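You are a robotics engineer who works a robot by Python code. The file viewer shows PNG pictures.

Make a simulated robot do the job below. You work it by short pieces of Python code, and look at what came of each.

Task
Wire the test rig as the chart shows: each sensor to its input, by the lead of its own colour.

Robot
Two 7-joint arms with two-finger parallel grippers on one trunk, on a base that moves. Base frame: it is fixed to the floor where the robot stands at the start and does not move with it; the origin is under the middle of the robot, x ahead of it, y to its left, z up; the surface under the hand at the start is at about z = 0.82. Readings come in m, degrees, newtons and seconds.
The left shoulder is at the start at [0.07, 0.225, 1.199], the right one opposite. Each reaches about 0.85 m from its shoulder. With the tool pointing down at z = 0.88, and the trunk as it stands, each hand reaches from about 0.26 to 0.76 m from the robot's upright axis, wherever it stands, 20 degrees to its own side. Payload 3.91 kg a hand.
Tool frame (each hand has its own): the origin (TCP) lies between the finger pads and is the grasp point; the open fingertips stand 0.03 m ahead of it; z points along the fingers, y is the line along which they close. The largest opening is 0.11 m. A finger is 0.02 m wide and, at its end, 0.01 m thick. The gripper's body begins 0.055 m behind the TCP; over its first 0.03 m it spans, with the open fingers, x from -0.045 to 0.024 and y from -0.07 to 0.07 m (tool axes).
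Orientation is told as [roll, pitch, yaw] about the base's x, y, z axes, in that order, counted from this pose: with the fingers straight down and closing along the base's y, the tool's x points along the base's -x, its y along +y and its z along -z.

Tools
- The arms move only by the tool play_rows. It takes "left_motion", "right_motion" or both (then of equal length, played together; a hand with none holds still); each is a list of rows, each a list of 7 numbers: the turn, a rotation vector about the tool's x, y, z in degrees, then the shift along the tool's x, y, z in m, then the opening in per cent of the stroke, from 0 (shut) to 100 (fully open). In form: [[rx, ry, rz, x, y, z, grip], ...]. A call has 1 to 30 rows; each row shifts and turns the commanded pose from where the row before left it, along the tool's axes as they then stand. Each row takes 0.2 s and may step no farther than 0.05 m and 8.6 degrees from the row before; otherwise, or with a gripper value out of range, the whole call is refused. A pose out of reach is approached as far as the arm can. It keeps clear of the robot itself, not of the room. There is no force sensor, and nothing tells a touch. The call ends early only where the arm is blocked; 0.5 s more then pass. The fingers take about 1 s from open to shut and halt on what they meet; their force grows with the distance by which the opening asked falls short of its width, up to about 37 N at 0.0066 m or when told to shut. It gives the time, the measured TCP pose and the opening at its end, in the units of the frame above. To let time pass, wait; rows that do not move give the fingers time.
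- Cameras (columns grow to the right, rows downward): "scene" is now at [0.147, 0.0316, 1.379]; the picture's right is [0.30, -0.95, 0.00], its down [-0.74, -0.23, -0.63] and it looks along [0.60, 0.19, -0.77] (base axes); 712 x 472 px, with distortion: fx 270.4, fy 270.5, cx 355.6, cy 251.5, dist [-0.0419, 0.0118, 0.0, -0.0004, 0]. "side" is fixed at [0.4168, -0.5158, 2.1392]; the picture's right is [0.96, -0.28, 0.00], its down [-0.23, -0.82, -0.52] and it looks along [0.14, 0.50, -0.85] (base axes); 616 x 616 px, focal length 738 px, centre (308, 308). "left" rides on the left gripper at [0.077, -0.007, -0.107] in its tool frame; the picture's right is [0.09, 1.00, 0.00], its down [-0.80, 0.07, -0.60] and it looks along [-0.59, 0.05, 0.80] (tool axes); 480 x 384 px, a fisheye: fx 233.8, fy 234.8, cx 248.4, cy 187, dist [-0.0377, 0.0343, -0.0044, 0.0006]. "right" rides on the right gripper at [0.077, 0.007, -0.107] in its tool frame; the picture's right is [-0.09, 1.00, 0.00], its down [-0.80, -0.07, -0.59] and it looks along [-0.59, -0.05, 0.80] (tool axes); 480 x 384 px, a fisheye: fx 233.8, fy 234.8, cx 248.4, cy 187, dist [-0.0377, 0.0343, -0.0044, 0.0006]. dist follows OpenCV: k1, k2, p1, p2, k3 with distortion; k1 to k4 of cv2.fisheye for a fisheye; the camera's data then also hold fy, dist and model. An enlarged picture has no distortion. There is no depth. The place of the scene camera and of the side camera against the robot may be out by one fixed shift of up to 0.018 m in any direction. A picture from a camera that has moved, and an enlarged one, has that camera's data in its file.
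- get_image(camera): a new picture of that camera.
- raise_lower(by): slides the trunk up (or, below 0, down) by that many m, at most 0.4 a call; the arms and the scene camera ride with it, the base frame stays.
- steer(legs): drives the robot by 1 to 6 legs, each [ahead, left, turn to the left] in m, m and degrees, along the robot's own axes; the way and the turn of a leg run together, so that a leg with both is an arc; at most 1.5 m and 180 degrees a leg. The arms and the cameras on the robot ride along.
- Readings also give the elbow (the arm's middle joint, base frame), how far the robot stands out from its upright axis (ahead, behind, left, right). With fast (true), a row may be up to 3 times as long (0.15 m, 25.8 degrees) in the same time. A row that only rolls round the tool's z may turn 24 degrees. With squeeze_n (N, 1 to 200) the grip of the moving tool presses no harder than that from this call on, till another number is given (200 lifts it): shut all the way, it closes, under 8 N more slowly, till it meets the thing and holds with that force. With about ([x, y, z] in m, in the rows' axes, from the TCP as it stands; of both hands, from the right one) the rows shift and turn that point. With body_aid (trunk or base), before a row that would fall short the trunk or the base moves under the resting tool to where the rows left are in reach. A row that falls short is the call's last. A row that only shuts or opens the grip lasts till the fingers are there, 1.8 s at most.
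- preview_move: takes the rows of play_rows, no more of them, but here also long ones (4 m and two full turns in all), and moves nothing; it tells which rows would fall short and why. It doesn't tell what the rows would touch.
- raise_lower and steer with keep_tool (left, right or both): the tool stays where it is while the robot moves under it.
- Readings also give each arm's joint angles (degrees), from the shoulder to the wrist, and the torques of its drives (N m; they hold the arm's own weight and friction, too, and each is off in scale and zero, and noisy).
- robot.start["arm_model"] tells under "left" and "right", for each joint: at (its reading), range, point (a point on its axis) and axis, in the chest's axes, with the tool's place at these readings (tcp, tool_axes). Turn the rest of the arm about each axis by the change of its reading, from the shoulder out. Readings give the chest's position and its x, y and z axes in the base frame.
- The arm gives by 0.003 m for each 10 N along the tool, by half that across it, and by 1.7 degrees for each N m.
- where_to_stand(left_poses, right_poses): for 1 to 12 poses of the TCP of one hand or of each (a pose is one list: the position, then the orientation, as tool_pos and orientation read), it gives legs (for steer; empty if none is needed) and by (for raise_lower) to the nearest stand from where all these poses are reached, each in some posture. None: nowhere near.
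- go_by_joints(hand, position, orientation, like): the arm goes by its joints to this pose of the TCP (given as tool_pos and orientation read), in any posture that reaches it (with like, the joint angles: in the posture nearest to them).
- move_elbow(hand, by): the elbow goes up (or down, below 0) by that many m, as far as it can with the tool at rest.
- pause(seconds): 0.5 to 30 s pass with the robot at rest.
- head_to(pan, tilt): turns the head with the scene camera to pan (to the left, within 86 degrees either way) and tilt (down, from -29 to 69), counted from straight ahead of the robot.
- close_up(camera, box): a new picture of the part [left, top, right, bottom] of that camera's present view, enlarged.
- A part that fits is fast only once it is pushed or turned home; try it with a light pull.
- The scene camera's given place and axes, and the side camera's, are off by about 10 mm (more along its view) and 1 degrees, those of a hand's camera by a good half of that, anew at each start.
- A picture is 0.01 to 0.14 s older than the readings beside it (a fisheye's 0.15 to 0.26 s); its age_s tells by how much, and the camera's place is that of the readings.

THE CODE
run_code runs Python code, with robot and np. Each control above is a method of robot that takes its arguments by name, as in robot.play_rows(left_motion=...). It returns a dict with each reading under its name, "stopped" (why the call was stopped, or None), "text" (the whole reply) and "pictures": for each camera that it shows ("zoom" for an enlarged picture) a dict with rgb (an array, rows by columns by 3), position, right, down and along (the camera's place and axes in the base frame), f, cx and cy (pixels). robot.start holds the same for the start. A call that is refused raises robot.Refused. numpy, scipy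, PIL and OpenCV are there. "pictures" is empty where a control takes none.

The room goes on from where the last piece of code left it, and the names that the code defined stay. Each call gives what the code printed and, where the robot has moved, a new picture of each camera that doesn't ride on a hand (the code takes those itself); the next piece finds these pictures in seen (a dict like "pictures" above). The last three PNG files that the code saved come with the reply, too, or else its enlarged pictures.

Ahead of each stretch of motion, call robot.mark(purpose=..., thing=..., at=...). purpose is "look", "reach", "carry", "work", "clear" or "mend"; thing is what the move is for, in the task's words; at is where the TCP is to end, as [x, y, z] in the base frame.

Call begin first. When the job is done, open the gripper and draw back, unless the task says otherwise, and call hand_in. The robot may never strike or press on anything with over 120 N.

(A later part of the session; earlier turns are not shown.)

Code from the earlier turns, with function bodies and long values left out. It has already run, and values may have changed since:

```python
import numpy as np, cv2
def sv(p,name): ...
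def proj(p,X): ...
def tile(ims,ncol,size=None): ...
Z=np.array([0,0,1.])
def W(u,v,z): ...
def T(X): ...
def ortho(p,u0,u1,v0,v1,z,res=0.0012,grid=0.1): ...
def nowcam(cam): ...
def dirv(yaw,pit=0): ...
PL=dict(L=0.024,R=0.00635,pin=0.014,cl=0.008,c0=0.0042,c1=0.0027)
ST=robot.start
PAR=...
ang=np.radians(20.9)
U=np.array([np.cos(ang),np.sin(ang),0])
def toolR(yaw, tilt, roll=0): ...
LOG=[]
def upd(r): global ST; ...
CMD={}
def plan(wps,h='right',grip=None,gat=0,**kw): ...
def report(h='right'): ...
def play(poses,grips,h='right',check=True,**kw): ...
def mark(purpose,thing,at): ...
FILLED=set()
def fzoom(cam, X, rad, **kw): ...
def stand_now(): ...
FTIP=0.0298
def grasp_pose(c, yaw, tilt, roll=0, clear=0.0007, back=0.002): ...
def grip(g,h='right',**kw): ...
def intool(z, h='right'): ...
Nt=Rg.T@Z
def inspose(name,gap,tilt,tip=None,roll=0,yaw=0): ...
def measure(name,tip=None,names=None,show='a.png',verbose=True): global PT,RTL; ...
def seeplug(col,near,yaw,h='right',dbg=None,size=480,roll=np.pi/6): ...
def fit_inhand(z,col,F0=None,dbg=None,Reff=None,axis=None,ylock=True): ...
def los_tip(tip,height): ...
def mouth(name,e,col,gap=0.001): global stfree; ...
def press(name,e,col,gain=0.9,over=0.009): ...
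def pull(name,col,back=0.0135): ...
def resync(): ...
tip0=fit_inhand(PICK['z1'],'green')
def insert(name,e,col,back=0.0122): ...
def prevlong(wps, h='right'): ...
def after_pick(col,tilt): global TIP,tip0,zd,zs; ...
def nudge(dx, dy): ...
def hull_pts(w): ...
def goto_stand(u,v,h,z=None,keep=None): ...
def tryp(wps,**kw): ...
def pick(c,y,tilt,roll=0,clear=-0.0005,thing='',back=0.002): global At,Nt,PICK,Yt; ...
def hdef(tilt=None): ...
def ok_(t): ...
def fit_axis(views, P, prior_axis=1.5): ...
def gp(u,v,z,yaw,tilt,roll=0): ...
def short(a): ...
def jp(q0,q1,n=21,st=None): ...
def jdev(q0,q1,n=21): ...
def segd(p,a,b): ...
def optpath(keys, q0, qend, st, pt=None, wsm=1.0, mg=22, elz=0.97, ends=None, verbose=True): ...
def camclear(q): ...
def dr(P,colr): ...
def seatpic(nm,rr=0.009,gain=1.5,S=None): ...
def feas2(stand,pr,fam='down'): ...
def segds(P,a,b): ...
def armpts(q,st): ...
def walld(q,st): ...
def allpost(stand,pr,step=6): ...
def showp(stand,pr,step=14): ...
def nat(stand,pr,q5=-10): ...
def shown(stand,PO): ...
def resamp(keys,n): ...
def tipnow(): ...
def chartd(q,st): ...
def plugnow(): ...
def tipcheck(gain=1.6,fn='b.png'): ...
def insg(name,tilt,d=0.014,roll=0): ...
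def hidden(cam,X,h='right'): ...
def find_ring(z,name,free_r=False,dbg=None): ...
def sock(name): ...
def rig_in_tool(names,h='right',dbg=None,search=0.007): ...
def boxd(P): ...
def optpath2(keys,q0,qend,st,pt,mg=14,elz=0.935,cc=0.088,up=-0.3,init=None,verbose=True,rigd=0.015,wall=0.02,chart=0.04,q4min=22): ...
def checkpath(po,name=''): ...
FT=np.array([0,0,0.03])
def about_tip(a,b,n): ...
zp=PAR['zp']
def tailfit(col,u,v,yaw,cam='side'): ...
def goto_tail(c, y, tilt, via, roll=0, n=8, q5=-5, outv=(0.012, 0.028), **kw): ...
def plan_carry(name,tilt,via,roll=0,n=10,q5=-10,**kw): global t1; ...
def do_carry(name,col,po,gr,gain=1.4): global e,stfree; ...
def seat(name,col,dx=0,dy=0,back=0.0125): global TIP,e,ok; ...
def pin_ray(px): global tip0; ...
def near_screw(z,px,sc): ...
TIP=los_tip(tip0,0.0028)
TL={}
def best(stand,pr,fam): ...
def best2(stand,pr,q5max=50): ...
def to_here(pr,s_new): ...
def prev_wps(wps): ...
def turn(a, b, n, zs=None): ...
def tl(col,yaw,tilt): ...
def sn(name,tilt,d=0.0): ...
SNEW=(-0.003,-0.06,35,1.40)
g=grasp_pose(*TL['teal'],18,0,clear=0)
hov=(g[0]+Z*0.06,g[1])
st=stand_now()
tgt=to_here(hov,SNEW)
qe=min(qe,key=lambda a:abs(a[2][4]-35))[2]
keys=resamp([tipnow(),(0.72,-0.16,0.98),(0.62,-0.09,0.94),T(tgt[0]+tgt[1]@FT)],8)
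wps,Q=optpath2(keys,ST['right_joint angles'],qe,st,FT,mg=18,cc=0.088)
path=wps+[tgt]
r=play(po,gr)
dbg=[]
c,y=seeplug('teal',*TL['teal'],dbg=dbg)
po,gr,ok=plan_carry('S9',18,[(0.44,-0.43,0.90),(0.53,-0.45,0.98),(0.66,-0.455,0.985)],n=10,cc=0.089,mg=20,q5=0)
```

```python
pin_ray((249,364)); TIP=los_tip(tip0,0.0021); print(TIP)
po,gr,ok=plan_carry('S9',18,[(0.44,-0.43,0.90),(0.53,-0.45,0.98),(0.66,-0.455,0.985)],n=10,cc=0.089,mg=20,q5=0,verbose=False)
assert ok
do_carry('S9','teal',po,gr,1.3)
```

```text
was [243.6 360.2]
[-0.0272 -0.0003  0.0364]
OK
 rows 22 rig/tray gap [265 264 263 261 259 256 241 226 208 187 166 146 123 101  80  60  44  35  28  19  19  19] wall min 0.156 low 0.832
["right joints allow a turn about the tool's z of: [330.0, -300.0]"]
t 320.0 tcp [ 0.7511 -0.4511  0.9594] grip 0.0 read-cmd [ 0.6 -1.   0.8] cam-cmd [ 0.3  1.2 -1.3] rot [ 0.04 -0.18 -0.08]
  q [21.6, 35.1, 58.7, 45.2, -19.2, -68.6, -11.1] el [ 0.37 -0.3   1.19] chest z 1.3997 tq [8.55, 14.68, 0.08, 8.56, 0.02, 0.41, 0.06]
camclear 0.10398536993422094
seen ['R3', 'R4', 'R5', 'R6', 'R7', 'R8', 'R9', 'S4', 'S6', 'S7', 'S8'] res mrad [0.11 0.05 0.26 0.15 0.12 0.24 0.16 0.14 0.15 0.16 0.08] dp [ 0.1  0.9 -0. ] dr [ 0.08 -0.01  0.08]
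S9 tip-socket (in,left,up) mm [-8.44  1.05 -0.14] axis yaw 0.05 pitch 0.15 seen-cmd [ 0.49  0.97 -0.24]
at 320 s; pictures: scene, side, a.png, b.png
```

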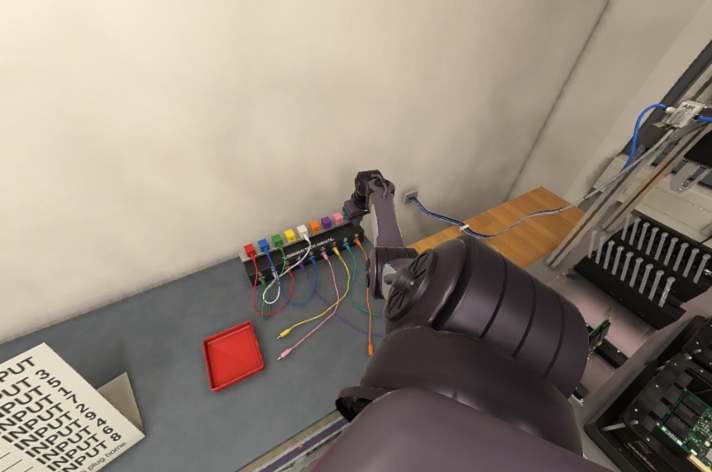

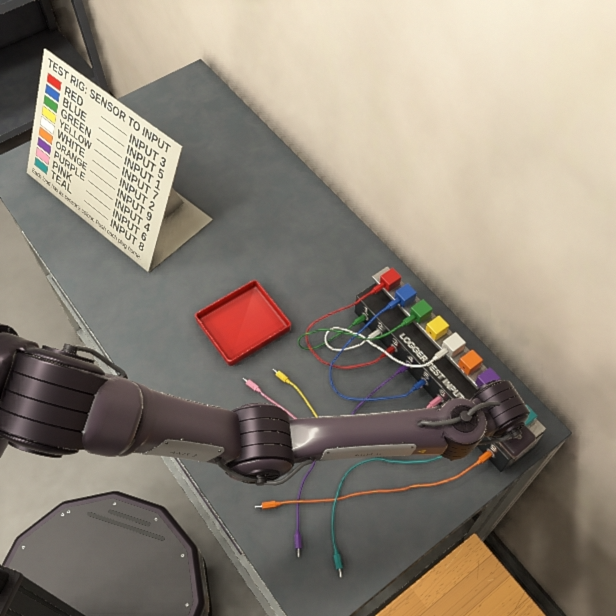

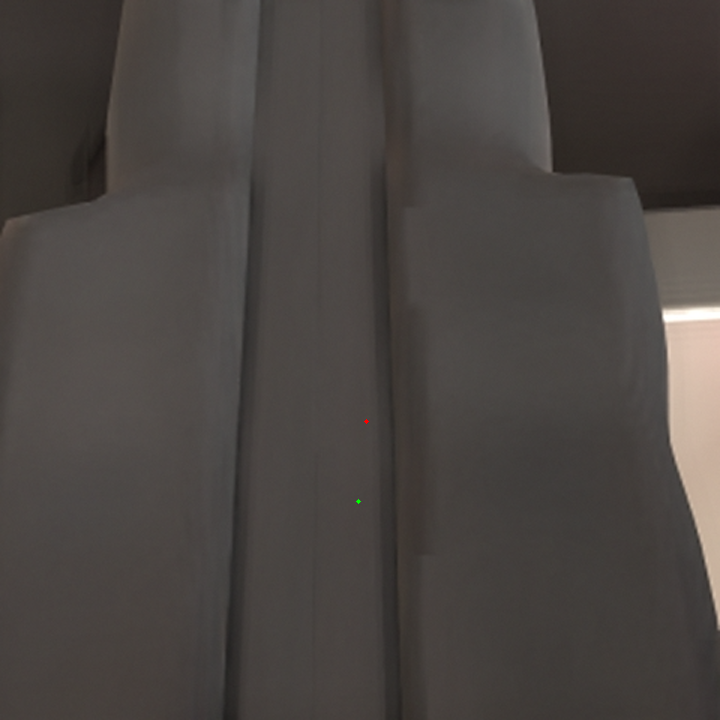

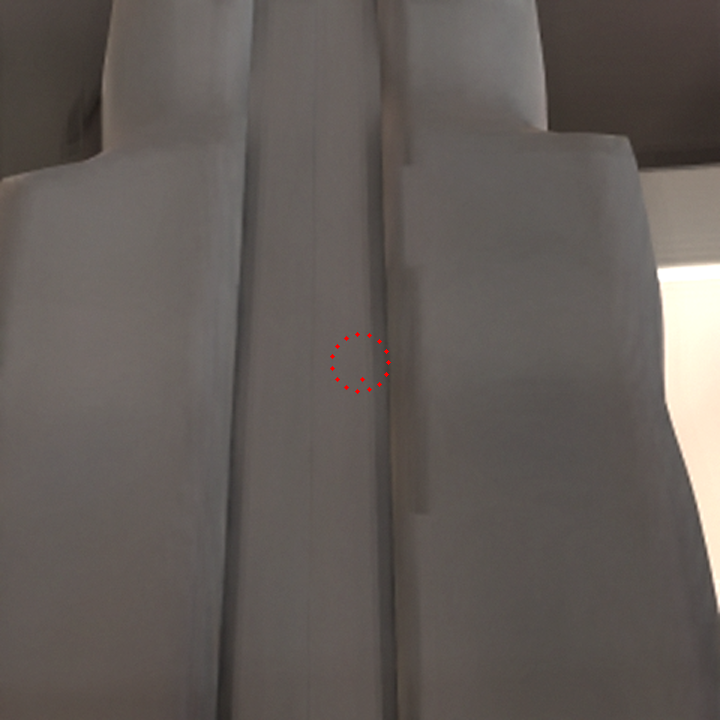

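```python
FILLED.discard('S9'); nowcam('side')
z=fzoom('side',W(0.46,-0.37,zp),0.11); sv(ortho(z,0.34,0.56,-0.5,-0.24,zp,res=0.0002,grid=0.05),'a.png')
TL['teal']=tailfit('teal',0.42,-0.43,232)
z=fzoom('side',W(0.482,-0.34,zp),0.02); z2=fzoom('side',TL['teal'][0],0.03); sv(tile([z,z2,PICK['z1']],3),'b.png')
print([ (round(a['t'],1),a['right_grip_width']) for a in LOG[-4:]])
```

```text
teal side [ 0.4215 -0.4313  0.8263] yaw 243.4 fit 0.12
[(313.0, 0.0257), (314.4, 0.0257), (315.2, 0.0104), (320.0, 0.0)]
at 320 s; pictures: a.png, b.png
```

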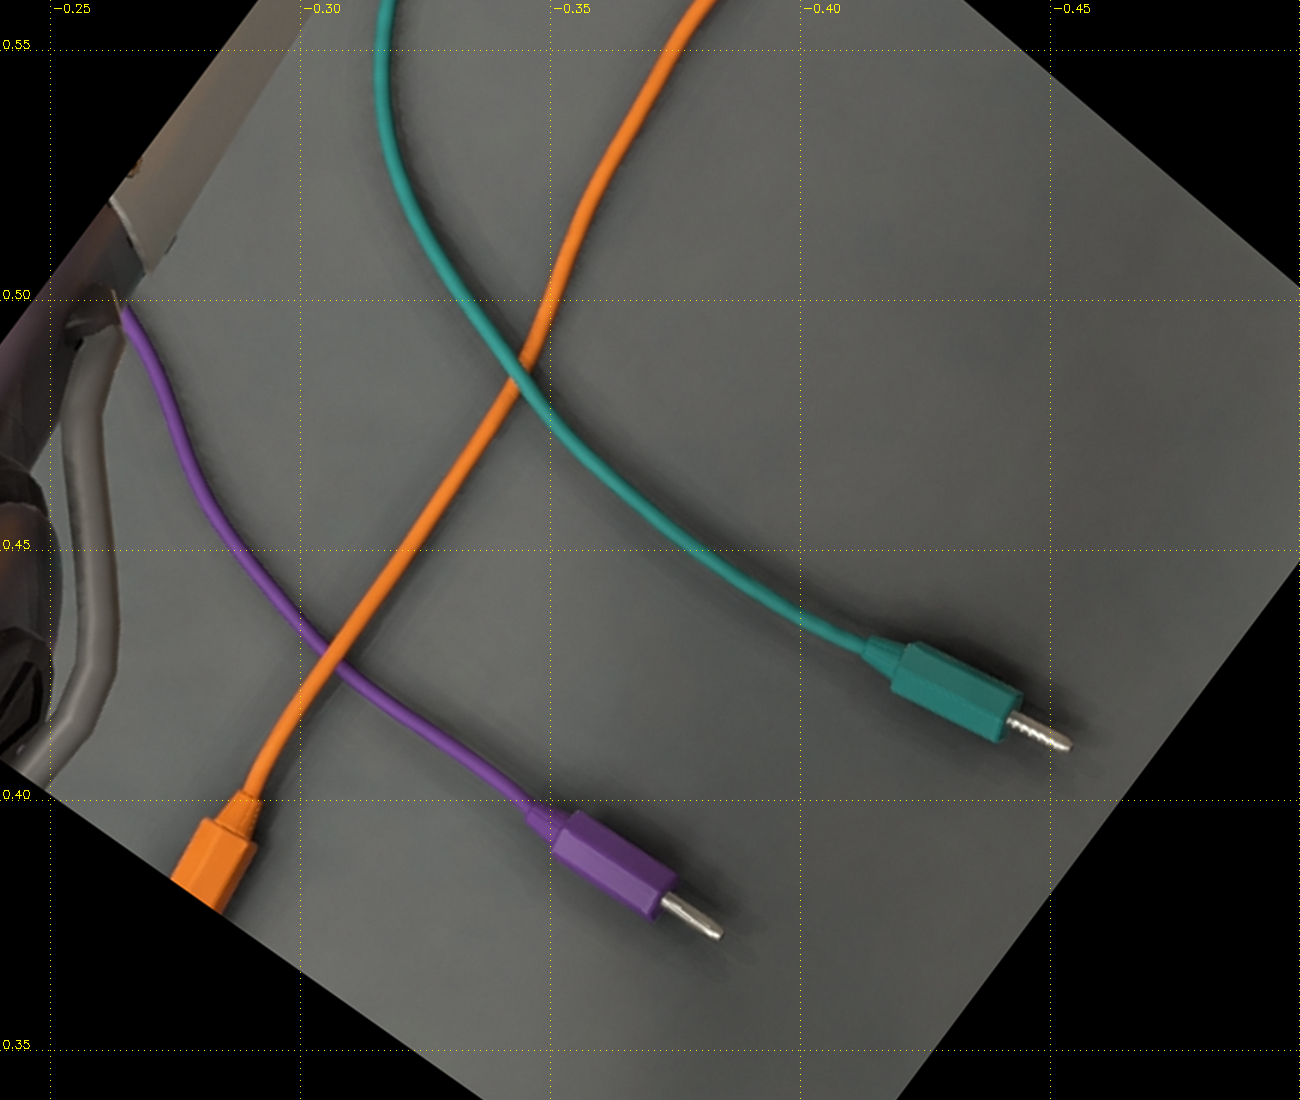

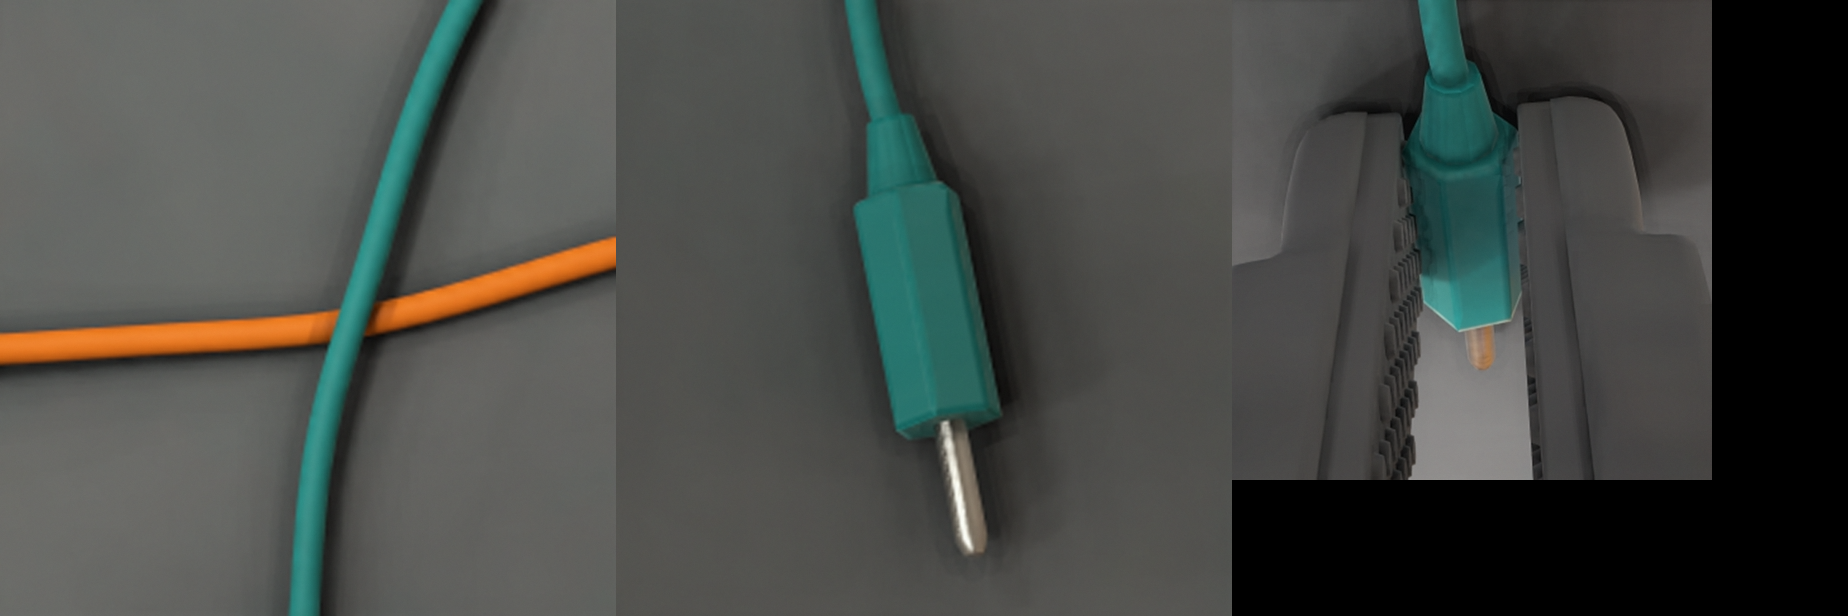

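```python
import inspect
nowcam('side'); nowcam('scene')
c,y=TL['teal']
zd=fzoom('side',c,0.06); zs=fzoom('scene',c,0.06)
sv(tile([zd]+([zs] if zs else []),2),'a.png')
print(tailfit('teal',*T(c)[:2],y))
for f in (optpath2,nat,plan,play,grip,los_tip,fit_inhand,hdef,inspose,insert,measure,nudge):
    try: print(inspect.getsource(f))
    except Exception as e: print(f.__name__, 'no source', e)
print(FTIP, FT, PAR)
```

```text
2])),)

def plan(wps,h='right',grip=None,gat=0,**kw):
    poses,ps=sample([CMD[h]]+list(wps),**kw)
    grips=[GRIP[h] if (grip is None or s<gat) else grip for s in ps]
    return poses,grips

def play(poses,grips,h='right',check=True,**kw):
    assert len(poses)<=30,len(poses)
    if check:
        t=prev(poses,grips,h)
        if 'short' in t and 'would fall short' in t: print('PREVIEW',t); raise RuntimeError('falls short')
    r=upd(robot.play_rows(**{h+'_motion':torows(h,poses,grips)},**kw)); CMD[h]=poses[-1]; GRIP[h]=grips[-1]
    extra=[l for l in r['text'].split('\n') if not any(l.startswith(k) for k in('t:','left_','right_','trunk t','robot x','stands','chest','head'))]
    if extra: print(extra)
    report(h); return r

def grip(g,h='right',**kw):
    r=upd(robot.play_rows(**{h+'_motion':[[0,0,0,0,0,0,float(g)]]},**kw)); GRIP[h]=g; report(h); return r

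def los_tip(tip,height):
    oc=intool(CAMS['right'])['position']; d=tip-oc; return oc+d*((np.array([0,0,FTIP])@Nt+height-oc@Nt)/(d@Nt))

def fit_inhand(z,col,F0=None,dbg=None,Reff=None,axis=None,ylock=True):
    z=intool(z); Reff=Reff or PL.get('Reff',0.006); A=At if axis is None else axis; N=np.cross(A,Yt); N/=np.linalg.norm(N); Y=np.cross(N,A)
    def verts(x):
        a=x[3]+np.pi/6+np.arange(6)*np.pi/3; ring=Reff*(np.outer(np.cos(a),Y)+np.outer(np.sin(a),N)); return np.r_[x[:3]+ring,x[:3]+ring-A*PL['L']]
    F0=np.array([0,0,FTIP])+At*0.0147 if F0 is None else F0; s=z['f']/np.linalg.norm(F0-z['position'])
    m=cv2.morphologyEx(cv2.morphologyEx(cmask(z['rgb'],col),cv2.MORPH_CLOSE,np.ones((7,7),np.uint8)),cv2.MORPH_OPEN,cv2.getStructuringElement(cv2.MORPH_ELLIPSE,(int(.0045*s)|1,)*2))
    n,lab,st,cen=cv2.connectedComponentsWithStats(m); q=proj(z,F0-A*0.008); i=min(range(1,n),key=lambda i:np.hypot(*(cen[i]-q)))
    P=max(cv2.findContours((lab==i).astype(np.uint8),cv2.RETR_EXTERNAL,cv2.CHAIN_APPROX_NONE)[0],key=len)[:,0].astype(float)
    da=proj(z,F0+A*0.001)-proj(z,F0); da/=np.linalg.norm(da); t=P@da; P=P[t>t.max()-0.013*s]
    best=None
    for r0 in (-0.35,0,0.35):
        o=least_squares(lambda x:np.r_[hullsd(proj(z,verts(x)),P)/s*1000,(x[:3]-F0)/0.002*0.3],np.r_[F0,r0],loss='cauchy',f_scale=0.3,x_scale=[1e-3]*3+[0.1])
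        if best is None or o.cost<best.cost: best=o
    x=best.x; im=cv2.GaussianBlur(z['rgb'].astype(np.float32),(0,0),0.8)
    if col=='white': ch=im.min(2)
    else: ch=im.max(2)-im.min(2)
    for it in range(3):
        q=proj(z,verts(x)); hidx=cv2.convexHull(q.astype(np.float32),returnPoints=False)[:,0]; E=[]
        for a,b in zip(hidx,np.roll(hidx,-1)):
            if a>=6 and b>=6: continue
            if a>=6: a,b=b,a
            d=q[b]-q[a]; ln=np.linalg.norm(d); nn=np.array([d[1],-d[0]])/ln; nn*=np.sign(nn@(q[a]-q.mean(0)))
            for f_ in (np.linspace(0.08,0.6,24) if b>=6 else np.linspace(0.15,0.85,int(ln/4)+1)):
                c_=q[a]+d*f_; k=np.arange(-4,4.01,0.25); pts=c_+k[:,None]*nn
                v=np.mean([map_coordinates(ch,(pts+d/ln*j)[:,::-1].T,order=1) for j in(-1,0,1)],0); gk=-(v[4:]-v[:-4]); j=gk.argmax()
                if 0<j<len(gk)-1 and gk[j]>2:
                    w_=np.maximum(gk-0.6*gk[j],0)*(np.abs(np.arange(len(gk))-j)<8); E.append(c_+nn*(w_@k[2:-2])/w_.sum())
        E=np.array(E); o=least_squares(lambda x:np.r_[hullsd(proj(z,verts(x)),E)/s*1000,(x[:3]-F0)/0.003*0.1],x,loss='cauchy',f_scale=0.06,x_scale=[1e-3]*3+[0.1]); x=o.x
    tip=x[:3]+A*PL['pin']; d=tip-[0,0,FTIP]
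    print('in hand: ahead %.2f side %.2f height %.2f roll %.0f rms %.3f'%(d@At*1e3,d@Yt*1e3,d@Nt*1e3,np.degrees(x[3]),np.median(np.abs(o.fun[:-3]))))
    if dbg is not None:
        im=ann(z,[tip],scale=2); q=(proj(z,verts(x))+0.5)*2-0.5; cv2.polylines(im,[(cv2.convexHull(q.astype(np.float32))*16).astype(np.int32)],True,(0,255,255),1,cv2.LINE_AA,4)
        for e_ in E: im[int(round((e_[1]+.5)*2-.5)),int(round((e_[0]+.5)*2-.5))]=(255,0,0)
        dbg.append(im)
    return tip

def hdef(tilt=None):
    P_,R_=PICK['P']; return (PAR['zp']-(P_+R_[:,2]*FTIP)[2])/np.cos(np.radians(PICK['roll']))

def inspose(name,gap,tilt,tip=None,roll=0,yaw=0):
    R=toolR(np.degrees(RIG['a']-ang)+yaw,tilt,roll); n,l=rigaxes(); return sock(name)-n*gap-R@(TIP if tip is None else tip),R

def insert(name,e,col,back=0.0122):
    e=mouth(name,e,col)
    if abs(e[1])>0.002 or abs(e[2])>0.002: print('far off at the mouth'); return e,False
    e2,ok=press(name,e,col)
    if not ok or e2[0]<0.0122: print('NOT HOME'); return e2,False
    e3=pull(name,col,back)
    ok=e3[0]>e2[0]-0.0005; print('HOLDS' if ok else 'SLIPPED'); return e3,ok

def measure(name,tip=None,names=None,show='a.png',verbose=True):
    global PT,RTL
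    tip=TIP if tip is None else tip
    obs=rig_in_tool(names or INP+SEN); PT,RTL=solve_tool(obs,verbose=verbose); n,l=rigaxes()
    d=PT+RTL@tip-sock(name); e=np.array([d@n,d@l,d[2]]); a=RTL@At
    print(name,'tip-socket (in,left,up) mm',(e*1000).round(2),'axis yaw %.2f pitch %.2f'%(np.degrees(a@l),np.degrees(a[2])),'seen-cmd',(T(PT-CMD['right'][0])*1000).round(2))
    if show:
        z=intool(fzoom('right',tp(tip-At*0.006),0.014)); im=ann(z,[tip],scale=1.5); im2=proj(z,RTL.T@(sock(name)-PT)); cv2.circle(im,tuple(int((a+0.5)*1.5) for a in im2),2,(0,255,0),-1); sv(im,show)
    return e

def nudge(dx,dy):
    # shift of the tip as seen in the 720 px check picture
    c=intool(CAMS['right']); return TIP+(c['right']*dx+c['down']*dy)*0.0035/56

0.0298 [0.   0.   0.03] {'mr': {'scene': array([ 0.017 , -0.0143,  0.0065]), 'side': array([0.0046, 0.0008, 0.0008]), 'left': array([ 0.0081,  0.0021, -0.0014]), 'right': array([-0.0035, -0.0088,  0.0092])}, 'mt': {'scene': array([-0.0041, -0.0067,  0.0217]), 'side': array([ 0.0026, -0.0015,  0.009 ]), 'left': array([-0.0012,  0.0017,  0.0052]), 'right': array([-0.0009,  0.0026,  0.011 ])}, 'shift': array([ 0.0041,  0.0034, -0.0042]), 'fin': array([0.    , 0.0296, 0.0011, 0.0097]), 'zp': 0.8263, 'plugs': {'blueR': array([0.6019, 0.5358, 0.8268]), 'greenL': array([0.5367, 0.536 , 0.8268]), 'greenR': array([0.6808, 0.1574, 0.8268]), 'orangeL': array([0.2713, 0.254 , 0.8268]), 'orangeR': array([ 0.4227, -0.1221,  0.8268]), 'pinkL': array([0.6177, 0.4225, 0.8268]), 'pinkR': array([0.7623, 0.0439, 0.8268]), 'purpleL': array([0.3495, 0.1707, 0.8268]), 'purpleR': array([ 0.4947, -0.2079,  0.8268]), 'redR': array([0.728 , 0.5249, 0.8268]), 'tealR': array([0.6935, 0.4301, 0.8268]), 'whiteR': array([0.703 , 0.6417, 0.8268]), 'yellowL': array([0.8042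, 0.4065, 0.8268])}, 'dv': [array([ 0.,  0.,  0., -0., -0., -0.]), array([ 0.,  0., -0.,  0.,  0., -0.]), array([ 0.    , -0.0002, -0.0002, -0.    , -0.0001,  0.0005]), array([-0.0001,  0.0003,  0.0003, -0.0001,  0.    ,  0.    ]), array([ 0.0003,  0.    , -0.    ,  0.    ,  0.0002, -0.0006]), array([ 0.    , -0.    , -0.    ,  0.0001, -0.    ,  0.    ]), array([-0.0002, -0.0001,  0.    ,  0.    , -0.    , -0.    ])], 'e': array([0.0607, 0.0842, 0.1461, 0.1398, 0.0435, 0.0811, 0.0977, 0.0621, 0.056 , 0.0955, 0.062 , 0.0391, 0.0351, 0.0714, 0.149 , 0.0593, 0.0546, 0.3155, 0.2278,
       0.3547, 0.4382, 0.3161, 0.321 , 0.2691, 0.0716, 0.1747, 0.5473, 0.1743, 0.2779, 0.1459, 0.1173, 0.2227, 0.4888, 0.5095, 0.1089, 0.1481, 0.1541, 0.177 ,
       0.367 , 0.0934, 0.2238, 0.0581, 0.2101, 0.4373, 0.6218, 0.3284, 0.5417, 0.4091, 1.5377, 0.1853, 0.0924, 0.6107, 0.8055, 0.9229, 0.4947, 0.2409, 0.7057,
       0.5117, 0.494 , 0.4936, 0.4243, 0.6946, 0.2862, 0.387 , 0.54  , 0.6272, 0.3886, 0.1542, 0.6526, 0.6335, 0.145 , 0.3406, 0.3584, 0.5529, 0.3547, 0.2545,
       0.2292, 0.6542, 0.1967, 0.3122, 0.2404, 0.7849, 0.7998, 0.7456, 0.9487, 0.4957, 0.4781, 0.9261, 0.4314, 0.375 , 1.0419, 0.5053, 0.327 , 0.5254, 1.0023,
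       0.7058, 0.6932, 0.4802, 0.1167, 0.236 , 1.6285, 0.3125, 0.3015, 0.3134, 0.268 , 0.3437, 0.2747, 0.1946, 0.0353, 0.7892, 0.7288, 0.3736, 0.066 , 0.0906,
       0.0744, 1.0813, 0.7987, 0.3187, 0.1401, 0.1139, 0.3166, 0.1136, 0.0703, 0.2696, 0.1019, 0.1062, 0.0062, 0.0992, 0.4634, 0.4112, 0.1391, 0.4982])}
at 320 s; pictures: a.png
```

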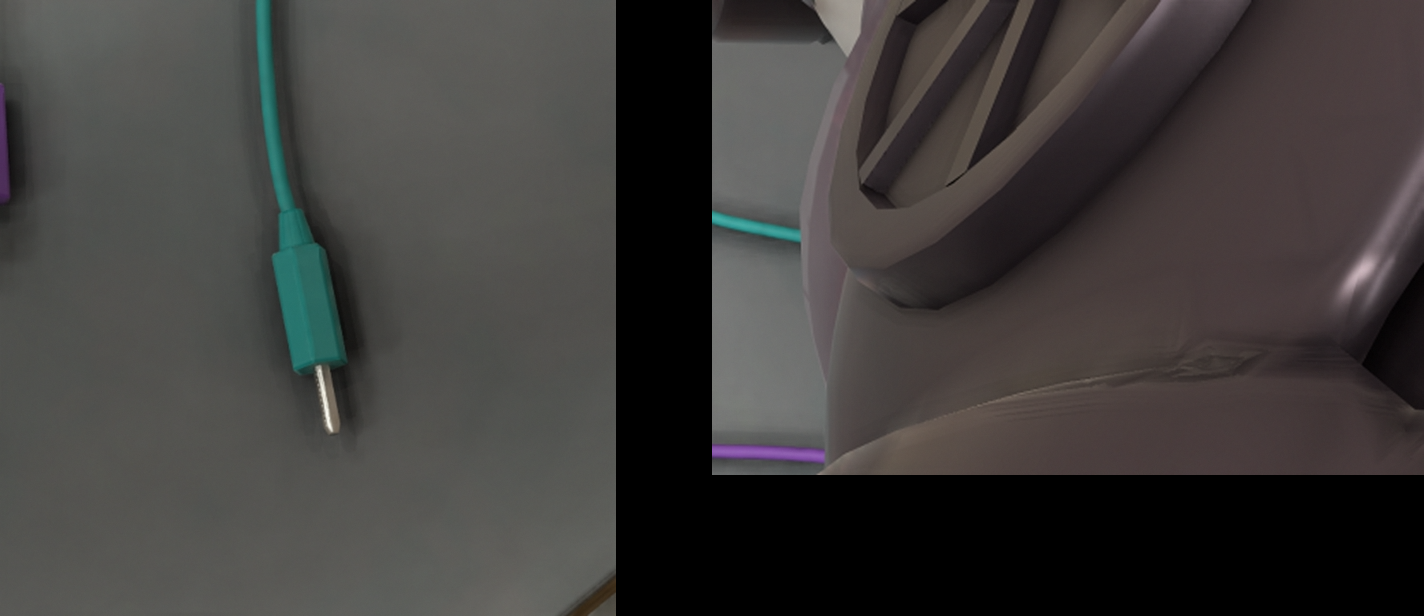

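```python
print(tailfit('teal',*T(c)[:2],y))
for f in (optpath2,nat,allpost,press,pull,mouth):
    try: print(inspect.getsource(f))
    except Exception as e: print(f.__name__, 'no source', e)
r=robot.get_image(camera='side'); sv(r['pictures']['side']['rgb'],'a.png')
sv(tile([PICK['z0'],PICK['z1']],2),'b.png')
```

```text
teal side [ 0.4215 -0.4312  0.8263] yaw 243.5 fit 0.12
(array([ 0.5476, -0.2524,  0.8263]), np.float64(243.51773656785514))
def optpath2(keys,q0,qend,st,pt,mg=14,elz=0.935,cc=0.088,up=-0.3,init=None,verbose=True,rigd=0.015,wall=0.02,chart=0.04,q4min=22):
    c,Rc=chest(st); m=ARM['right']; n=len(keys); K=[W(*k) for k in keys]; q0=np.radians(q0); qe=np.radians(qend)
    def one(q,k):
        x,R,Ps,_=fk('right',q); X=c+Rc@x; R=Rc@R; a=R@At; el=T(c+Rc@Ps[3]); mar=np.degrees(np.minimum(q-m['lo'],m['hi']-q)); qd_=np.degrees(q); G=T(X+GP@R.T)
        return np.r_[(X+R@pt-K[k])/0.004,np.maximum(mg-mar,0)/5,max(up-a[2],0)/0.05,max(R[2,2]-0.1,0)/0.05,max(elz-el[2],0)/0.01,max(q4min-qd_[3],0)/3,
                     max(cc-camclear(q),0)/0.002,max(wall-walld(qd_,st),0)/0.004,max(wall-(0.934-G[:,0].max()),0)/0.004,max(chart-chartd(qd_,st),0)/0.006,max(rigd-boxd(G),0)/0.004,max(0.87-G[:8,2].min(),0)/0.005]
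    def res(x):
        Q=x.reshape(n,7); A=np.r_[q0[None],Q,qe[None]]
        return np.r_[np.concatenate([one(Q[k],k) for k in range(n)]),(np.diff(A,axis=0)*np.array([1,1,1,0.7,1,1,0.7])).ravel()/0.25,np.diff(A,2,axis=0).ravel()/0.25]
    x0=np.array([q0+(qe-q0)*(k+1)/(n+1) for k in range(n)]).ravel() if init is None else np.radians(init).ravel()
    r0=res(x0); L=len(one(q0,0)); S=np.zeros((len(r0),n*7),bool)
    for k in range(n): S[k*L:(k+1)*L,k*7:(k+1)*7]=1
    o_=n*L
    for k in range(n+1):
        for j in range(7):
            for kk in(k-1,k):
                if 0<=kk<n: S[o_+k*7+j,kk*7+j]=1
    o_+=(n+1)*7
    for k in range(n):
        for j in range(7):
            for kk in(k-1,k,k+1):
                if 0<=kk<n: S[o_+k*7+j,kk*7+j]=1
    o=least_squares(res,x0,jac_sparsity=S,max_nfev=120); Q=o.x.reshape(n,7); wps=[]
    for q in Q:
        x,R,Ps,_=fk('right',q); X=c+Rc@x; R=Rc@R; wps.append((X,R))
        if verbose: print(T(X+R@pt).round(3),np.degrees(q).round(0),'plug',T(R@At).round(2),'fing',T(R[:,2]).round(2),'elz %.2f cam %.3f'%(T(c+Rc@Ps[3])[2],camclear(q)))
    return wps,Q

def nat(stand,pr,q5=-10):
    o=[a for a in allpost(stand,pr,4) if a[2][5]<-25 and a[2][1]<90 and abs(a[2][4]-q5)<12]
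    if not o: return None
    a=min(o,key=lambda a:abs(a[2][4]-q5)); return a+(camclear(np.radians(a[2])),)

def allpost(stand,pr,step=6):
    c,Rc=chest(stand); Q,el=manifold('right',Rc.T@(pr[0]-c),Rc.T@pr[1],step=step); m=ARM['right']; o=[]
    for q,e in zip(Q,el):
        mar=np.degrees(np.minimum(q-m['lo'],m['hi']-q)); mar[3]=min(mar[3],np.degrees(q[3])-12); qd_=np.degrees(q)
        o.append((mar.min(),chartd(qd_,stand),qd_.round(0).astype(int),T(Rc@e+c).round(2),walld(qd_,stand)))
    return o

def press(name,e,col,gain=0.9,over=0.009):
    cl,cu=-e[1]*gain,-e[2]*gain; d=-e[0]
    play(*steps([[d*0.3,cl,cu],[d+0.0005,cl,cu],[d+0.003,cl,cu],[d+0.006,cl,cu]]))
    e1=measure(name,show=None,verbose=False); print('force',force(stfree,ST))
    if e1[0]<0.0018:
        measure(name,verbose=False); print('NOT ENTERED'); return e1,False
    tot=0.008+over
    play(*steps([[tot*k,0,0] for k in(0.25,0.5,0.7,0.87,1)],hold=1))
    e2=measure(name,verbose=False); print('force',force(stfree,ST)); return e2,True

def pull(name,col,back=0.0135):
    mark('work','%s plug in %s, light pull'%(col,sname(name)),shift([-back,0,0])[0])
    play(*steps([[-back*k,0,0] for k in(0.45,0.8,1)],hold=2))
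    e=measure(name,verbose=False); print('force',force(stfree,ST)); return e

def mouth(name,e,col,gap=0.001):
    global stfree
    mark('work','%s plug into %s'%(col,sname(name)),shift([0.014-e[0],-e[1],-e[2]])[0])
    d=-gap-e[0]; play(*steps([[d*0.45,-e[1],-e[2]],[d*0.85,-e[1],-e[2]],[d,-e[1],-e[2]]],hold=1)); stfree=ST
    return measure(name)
at 320 s; pictures: a.png, b.png
```

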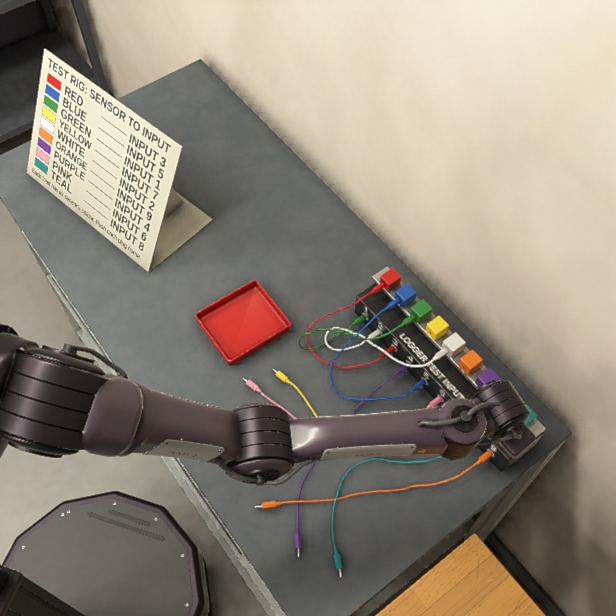

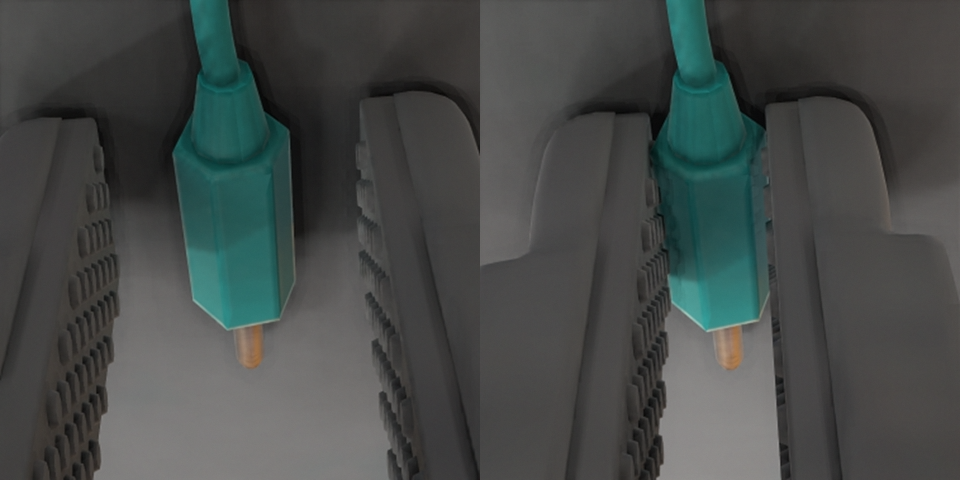

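```python
st=stand_now(); c,y=TL['teal']=tailfit('teal',*T(c)[:2],y)
for tilt in (10,12,13,14):
    R=toolR(0,tilt,0); A_=R.T@U; N_=R.T@Z
    tip=np.array([0,0,FTIP])+A_*0.028+N_*0.004
    t=inspose('S9',-0.023,tilt,tip=tip)
    print(tilt,'S9',nat(st,t,0),nat(st,t,-15))
    g=grasp_pose(c,y,tilt,0,clear=0)
    for a in allpost(st,g,6):
        if a[0]>12 and a[2][5]<-25 and a[2][6]>0 and 20<a[2][4]<55: print('   pick',round(a[0]),a[2],a[3],round(camclear(np.radians(a[2])),3))
print(PL)
```

```text
teal side [ 0.4215 -0.4311  0.8263] yaw 243.5 fit 0.13
10 S9 None None
   pick 18 [ -4  -5  60  89  53 -78  39] [ 0.17 -0.2   1.1 ] 0.106
   pick 18 [ -6  -5  59  90  48 -80  45] [ 0.16 -0.21  1.1 ] 0.107
   pick 17 [ -8  -6  59  91  42 -80  51] [ 0.15 -0.21  1.1 ] 0.109
   pick 17 [ -9  -6  59  92  37 -81  57] [ 0.15 -0.22  1.1 ] 0.111
   pick 17 [-10  -6  59  93  30 -81  63] [ 0.14 -0.22  1.1 ] 0.112
   pick 17 [-12  -6  59  93  24 -82  69] [ 0.14 -0.22  1.1 ] 0.113
12 S9 None None
   pick 19 [ -7  -4  56  90  51 -79  45] [ 0.16 -0.22  1.1 ] 0.108
   pick 19 [ -9  -4  55  91  46 -80  51] [ 0.15 -0.22  1.1 ] 0.109
   pick 18 [-11  -5  55  91  40 -81  57] [ 0.15 -0.22  1.1 ] 0.111
   pick 18 [-12  -5  55  92  34 -81  63] [ 0.14 -0.23  1.1 ] 0.112
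   pick 18 [-13  -5  55  93  28 -82  69] [ 0.13 -0.23  1.1 ] 0.113
   pick 18 [-14  -5  56  93  22 -82  75] [ 0.13 -0.23  1.11] 0.113
13 S9 (np.float64(0.00888934156025023), np.float64(0.6152063339192242), array([ 43,  48,  45,  12,   0, -61, -27]), array([ 0.43, -0.31,  1.27]), np.float64(0.1338029934984198), np.float64(0.11029237692426001)) (np.float64(-3.5251608812242914), np.float64(0.6242302227556062), array([ 44,  50,  41,   8,  -7, -59, -19]), array([ 0.44, -0.32,  1.28]), np.float64(0.1328973687593516), np.float64(0.11046249926079117))
   pick 19 [ -8  -4  54  89  53 -79  45] [ 0.16 -0.22  1.1 ] 0.108
   pick 19 [-10  -4  54  90  48 -80  51] [ 0.15 -0.22  1.1 ] 0.109
   pick 19 [-11  -4  53  91  42 -81  57] [ 0.14 -0.23  1.1 ] 0.111
   pick 19 [-13  -4  53  92  36 -81  63] [ 0.14 -0.23  1.1 ] 0.112
   pick 19 [-14  -4  53  93  30 -82  69] [ 0.13 -0.24  1.11] 0.113
   pick 19 [-15  -4  54  93  24 -82  75] [ 0.13 -0.24  1.11] 0.113
14 S9 (np.float64(6.671274355340746), np.float64(0.608356045948554), array([ 39,  45,  49,  19,   0, -63, -27]), array([ 0.43, -0.31,  1.25]), np.float64(0.13614464417212696), np.float64(0.10934429470440392)) (np.float64(1.7387725152301332), np.float64(0.624788754746896), array([ 39,  49,  41,  14, -15, -60, -11]), array([ 0.43, -0.32,  1.26]), np.float64(0.13623138111296657), np.float64(0.10956246199827878))
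   pick 20 [-10  -3  52  90  50 -80  51] [ 0.15 -0.23  1.1 ] 0.109
   pick 20 [-12  -3  51  91  44 -81  57] [ 0.14 -0.23  1.1 ] 0.111
   pick 20 [-14  -3  51  92  38 -81  63] [ 0.14 -0.24  1.1 ] 0.112
   pick 20 [-15  -3  51  92  32 -82  69] [ 0.13 -0.24  1.11] 0.113
   pick 20 [-16  -3  52  93  26 -82  75] [ 0.13 -0.24  1.11] 0.113
{'L': 0.0232, 'R': 0.006, 'pin': 0.014, 'cl': 0.008, 'c0': 0.0042, 'c1': 0.0027}
at 320 s; pictures: 2136_zoom.png
```

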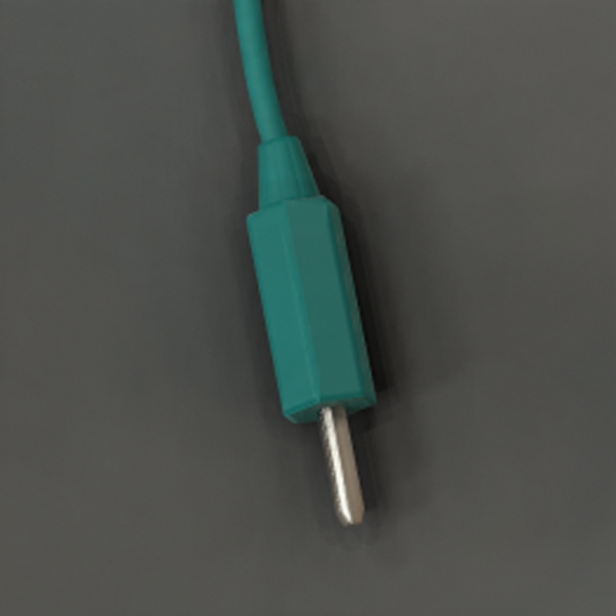

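```python
tilt=15
g0=grasp_pose(c,y,tilt,0,clear=0); pre=(g0[0]+Z*0.03,g0[1])
cand=[a for a in allpost(st,pre,6) if a[0]>15 and a[2][5]<-25 and a[2][6]>0 and 25<a[2][4]<50]
for a in cand: print(a)
qe=min(cand,key=lambda a:abs(a[2][4]-38))[2]
g,out,po,gr,okk=goto_tail(c,y,tilt,[np.array([0.66,-0.455,0.945]),np.array([0.54,-0.45,0.925]),np.array([0.45,-0.435,0.89])],n=8,outv=(0.022,0.003),qe=qe,mg=18,cc=0.089)
print(len(po),okk,gr[:3])
```

```text
(np.float64(22.597343045010525), np.float64(0.5892647008460662), array([-18,   0,  46,  97,  44, -87,  63]), array([ 0.13, -0.26,  1.11]), np.float64(0.4360668875473566))
(np.float64(22.010962098534268), np.float64(0.5953860491873212), array([-19,  -1,  47,  97,  37, -87,  69]), array([ 0.12, -0.26,  1.11]), np.float64(0.436081611485562))
(np.float64(21.481190572405563), np.float64(0.599004613543596), array([-19,  -2,  49,  98,  29, -87,  75]), array([ 0.12, -0.26,  1.11]), np.float64(0.4360919742089739))
[ 0.703 -0.453  0.938] [ 14.  28.  58.  63. -14. -81.  -0.] plug [ 0.97 -0.22 -0.11] fing [ 0.19 -0.09 -0.98] elz 1.15 cam 0.092
[ 0.664 -0.455  0.944] [  7.  22.  57.  75.  -8. -85.  10.] plug [ 0.89 -0.45 -0.09] fing [ 0.17 -0.16 -0.97] elz 1.13 cam 0.089
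[ 0.625 -0.454  0.939] [  2.  17.  57.  83.  -2. -87.  20.] plug [ 0.76 -0.65 -0.08] fing [ 0.13 -0.2  -0.97] elz 1.12 cam 0.090
[ 0.587 -0.452  0.933] [ -3.  13.  56.  89.   5. -89.  28.] plug [ 0.59 -0.8  -0.08] fing [ 0.09 -0.22 -0.97] elz 1.11 cam 0.092
[ 0.548 -0.45   0.926] [ -8.  10.  55.  95.  12. -91.  37.] plug [ 0.39 -0.92 -0.08] fing [ 0.05 -0.23 -0.97] elz 1.11 cam 0.096
[ 0.512 -0.445  0.914] [-12.   6.  53.  98.  18. -91.  45.] plug [ 0.18 -0.98 -0.08] fing [ 0.01 -0.23 -0.97] elz 1.11 cam 0.100
[ 0.476 -0.439  0.9  ] [-15.   3.  52. 100.  25. -92.  53.] plug [-0.05 -1.   -0.08] fing [-0.03 -0.23 -0.97] elz 1.11 cam 0.104
[ 0.442 -0.434  0.883] [-18.   0.  50. 101.  31. -91.  61.] plug [-0.26 -0.96 -0.08] fing [-0.08 -0.22 -0.97] elz 1.11 cam 0.108
OK
 rows 19 rig/tray gap [ 32  47  60  72  87 102 118 135 153 172 192 208 222 232 243 253 259 263 265] wall min 0.169 low 0.850
19 True [23, 23, 23]
at 320 s; pictures: scene, side
```

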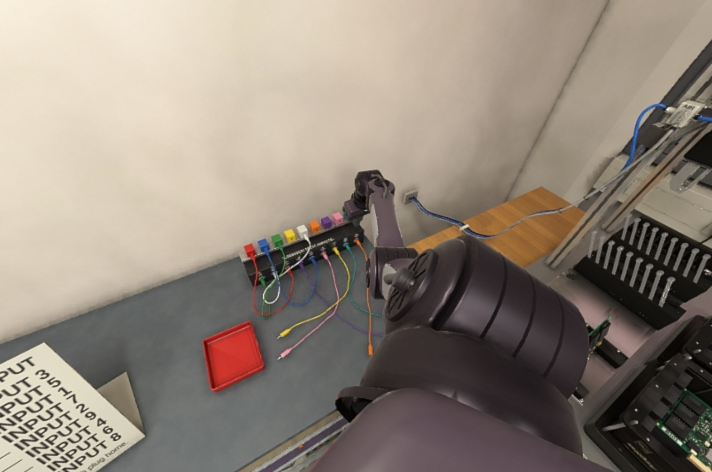

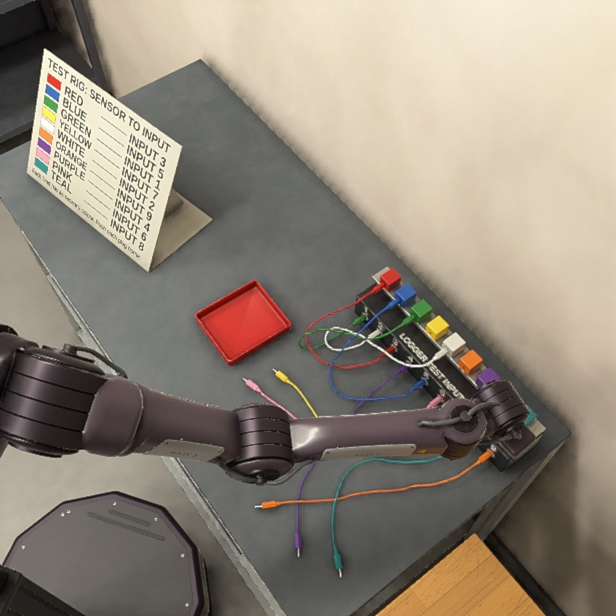

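```python
mark('mend','teal lead, loose end that slipped out',g[0])
r=play(po,gr); print(r['stopped'])
dbg=[]; c,y=seeplug('teal',c,y,dbg=dbg); sv(tile(dbg,len(dbg)),'a.png')
```

```text
["right joints allow a turn about the tool's z of: [150.0, -350.0]"]
t 324.3 tcp [ 0.4259 -0.422   0.8823] grip 0.0249 read-cmd [0.  0.5 0.4] cam-cmd [0.2 2.4 0.5] rot [-0.22  0.23 -0.2 ]
  q [-17.9, -0.2, 46.5, 96.3, 41.8, -87.2, 64.5] el [ 0.13 -0.26  1.11] chest z 1.4014 tq [0.97, 6.09, 2.49, 8.13, 0.27, 0.13, -0.05]
None
plug [ 0.4222 -0.4316  0.8263] yaw 241.6 fit 0.21 off [ 0.7 -0.5  0. ]
at 324 s; pictures: scene, side, a.png
```

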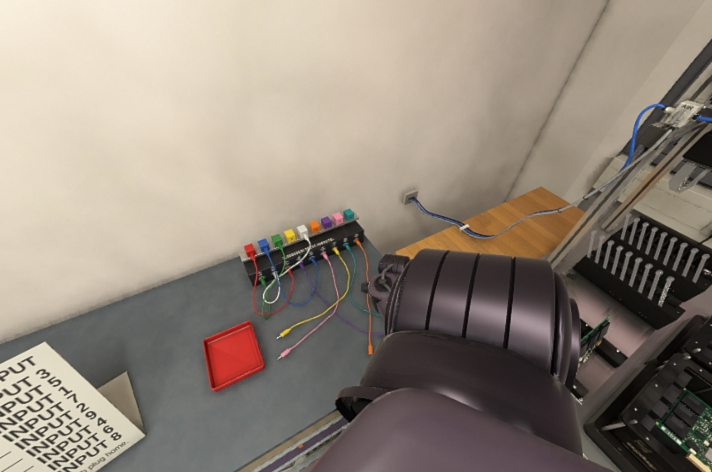

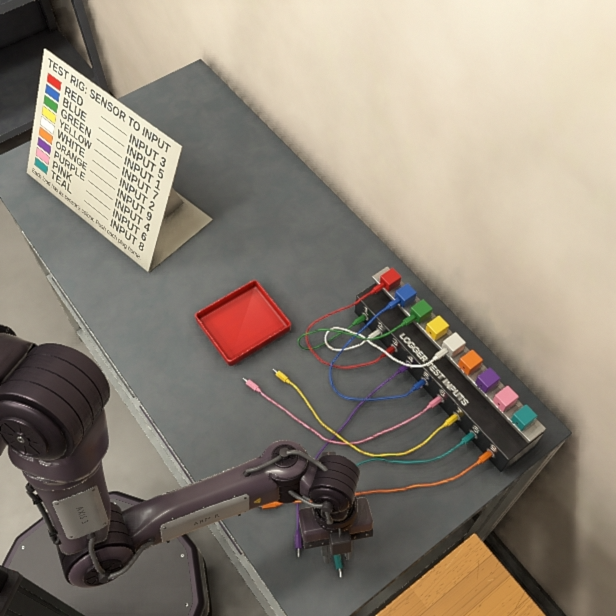

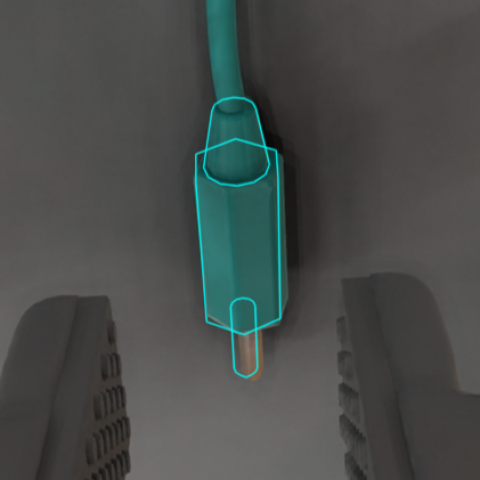

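```python
c=c+dirv(np.radians(y)+ang+np.pi/2)*0.0003; y=242.5
pick(c,y,15,0,clear=-0.0012,thing='teal lead, loose end',back=0.002)
after_pick('teal',15)
```

```text
["right joints allow a turn about the tool's z of: [220.0, -360.0]"]
t 325.5 tcp [ 0.4276 -0.4235  0.8517] grip 0.0249 read-cmd [0.8 1.  1.5] cam-cmd [0.4 2.2 1.8] rot [-0.14  0.19  0.1 ]
  q [-13.3, -1.8, 50.2, 90.0, 39.6, -81.5, 63.4] el [ 0.14 -0.24  1.1 ] chest z 1.4015 tq [0.77, 5.82, 1.96, 7.77, 0.31, 0.11, -0.05]
t 326.2 tcp [ 0.4272 -0.4243  0.8535] grip 0.0106 read-cmd [0.3 0.2 3.3] cam-cmd [1.5 2.8 2.2] rot [0.35 0.05 0.17]
  q [-13.0, -2.1, 51.0, 90.1, 39.2, -81.5, 63.0] el [ 0.14 -0.24  1.11] chest z 1.4015 tq [1.66, 6.84, 1.7, 7.32, 0.23, 0.19, -0.03]
in hand: ahead 41.01 side -1.01 height -8.62 roll 9 rms 0.041
ahead 0.027904658997636587
at 326 s; pictures: scene, side, a.png, b.png
```

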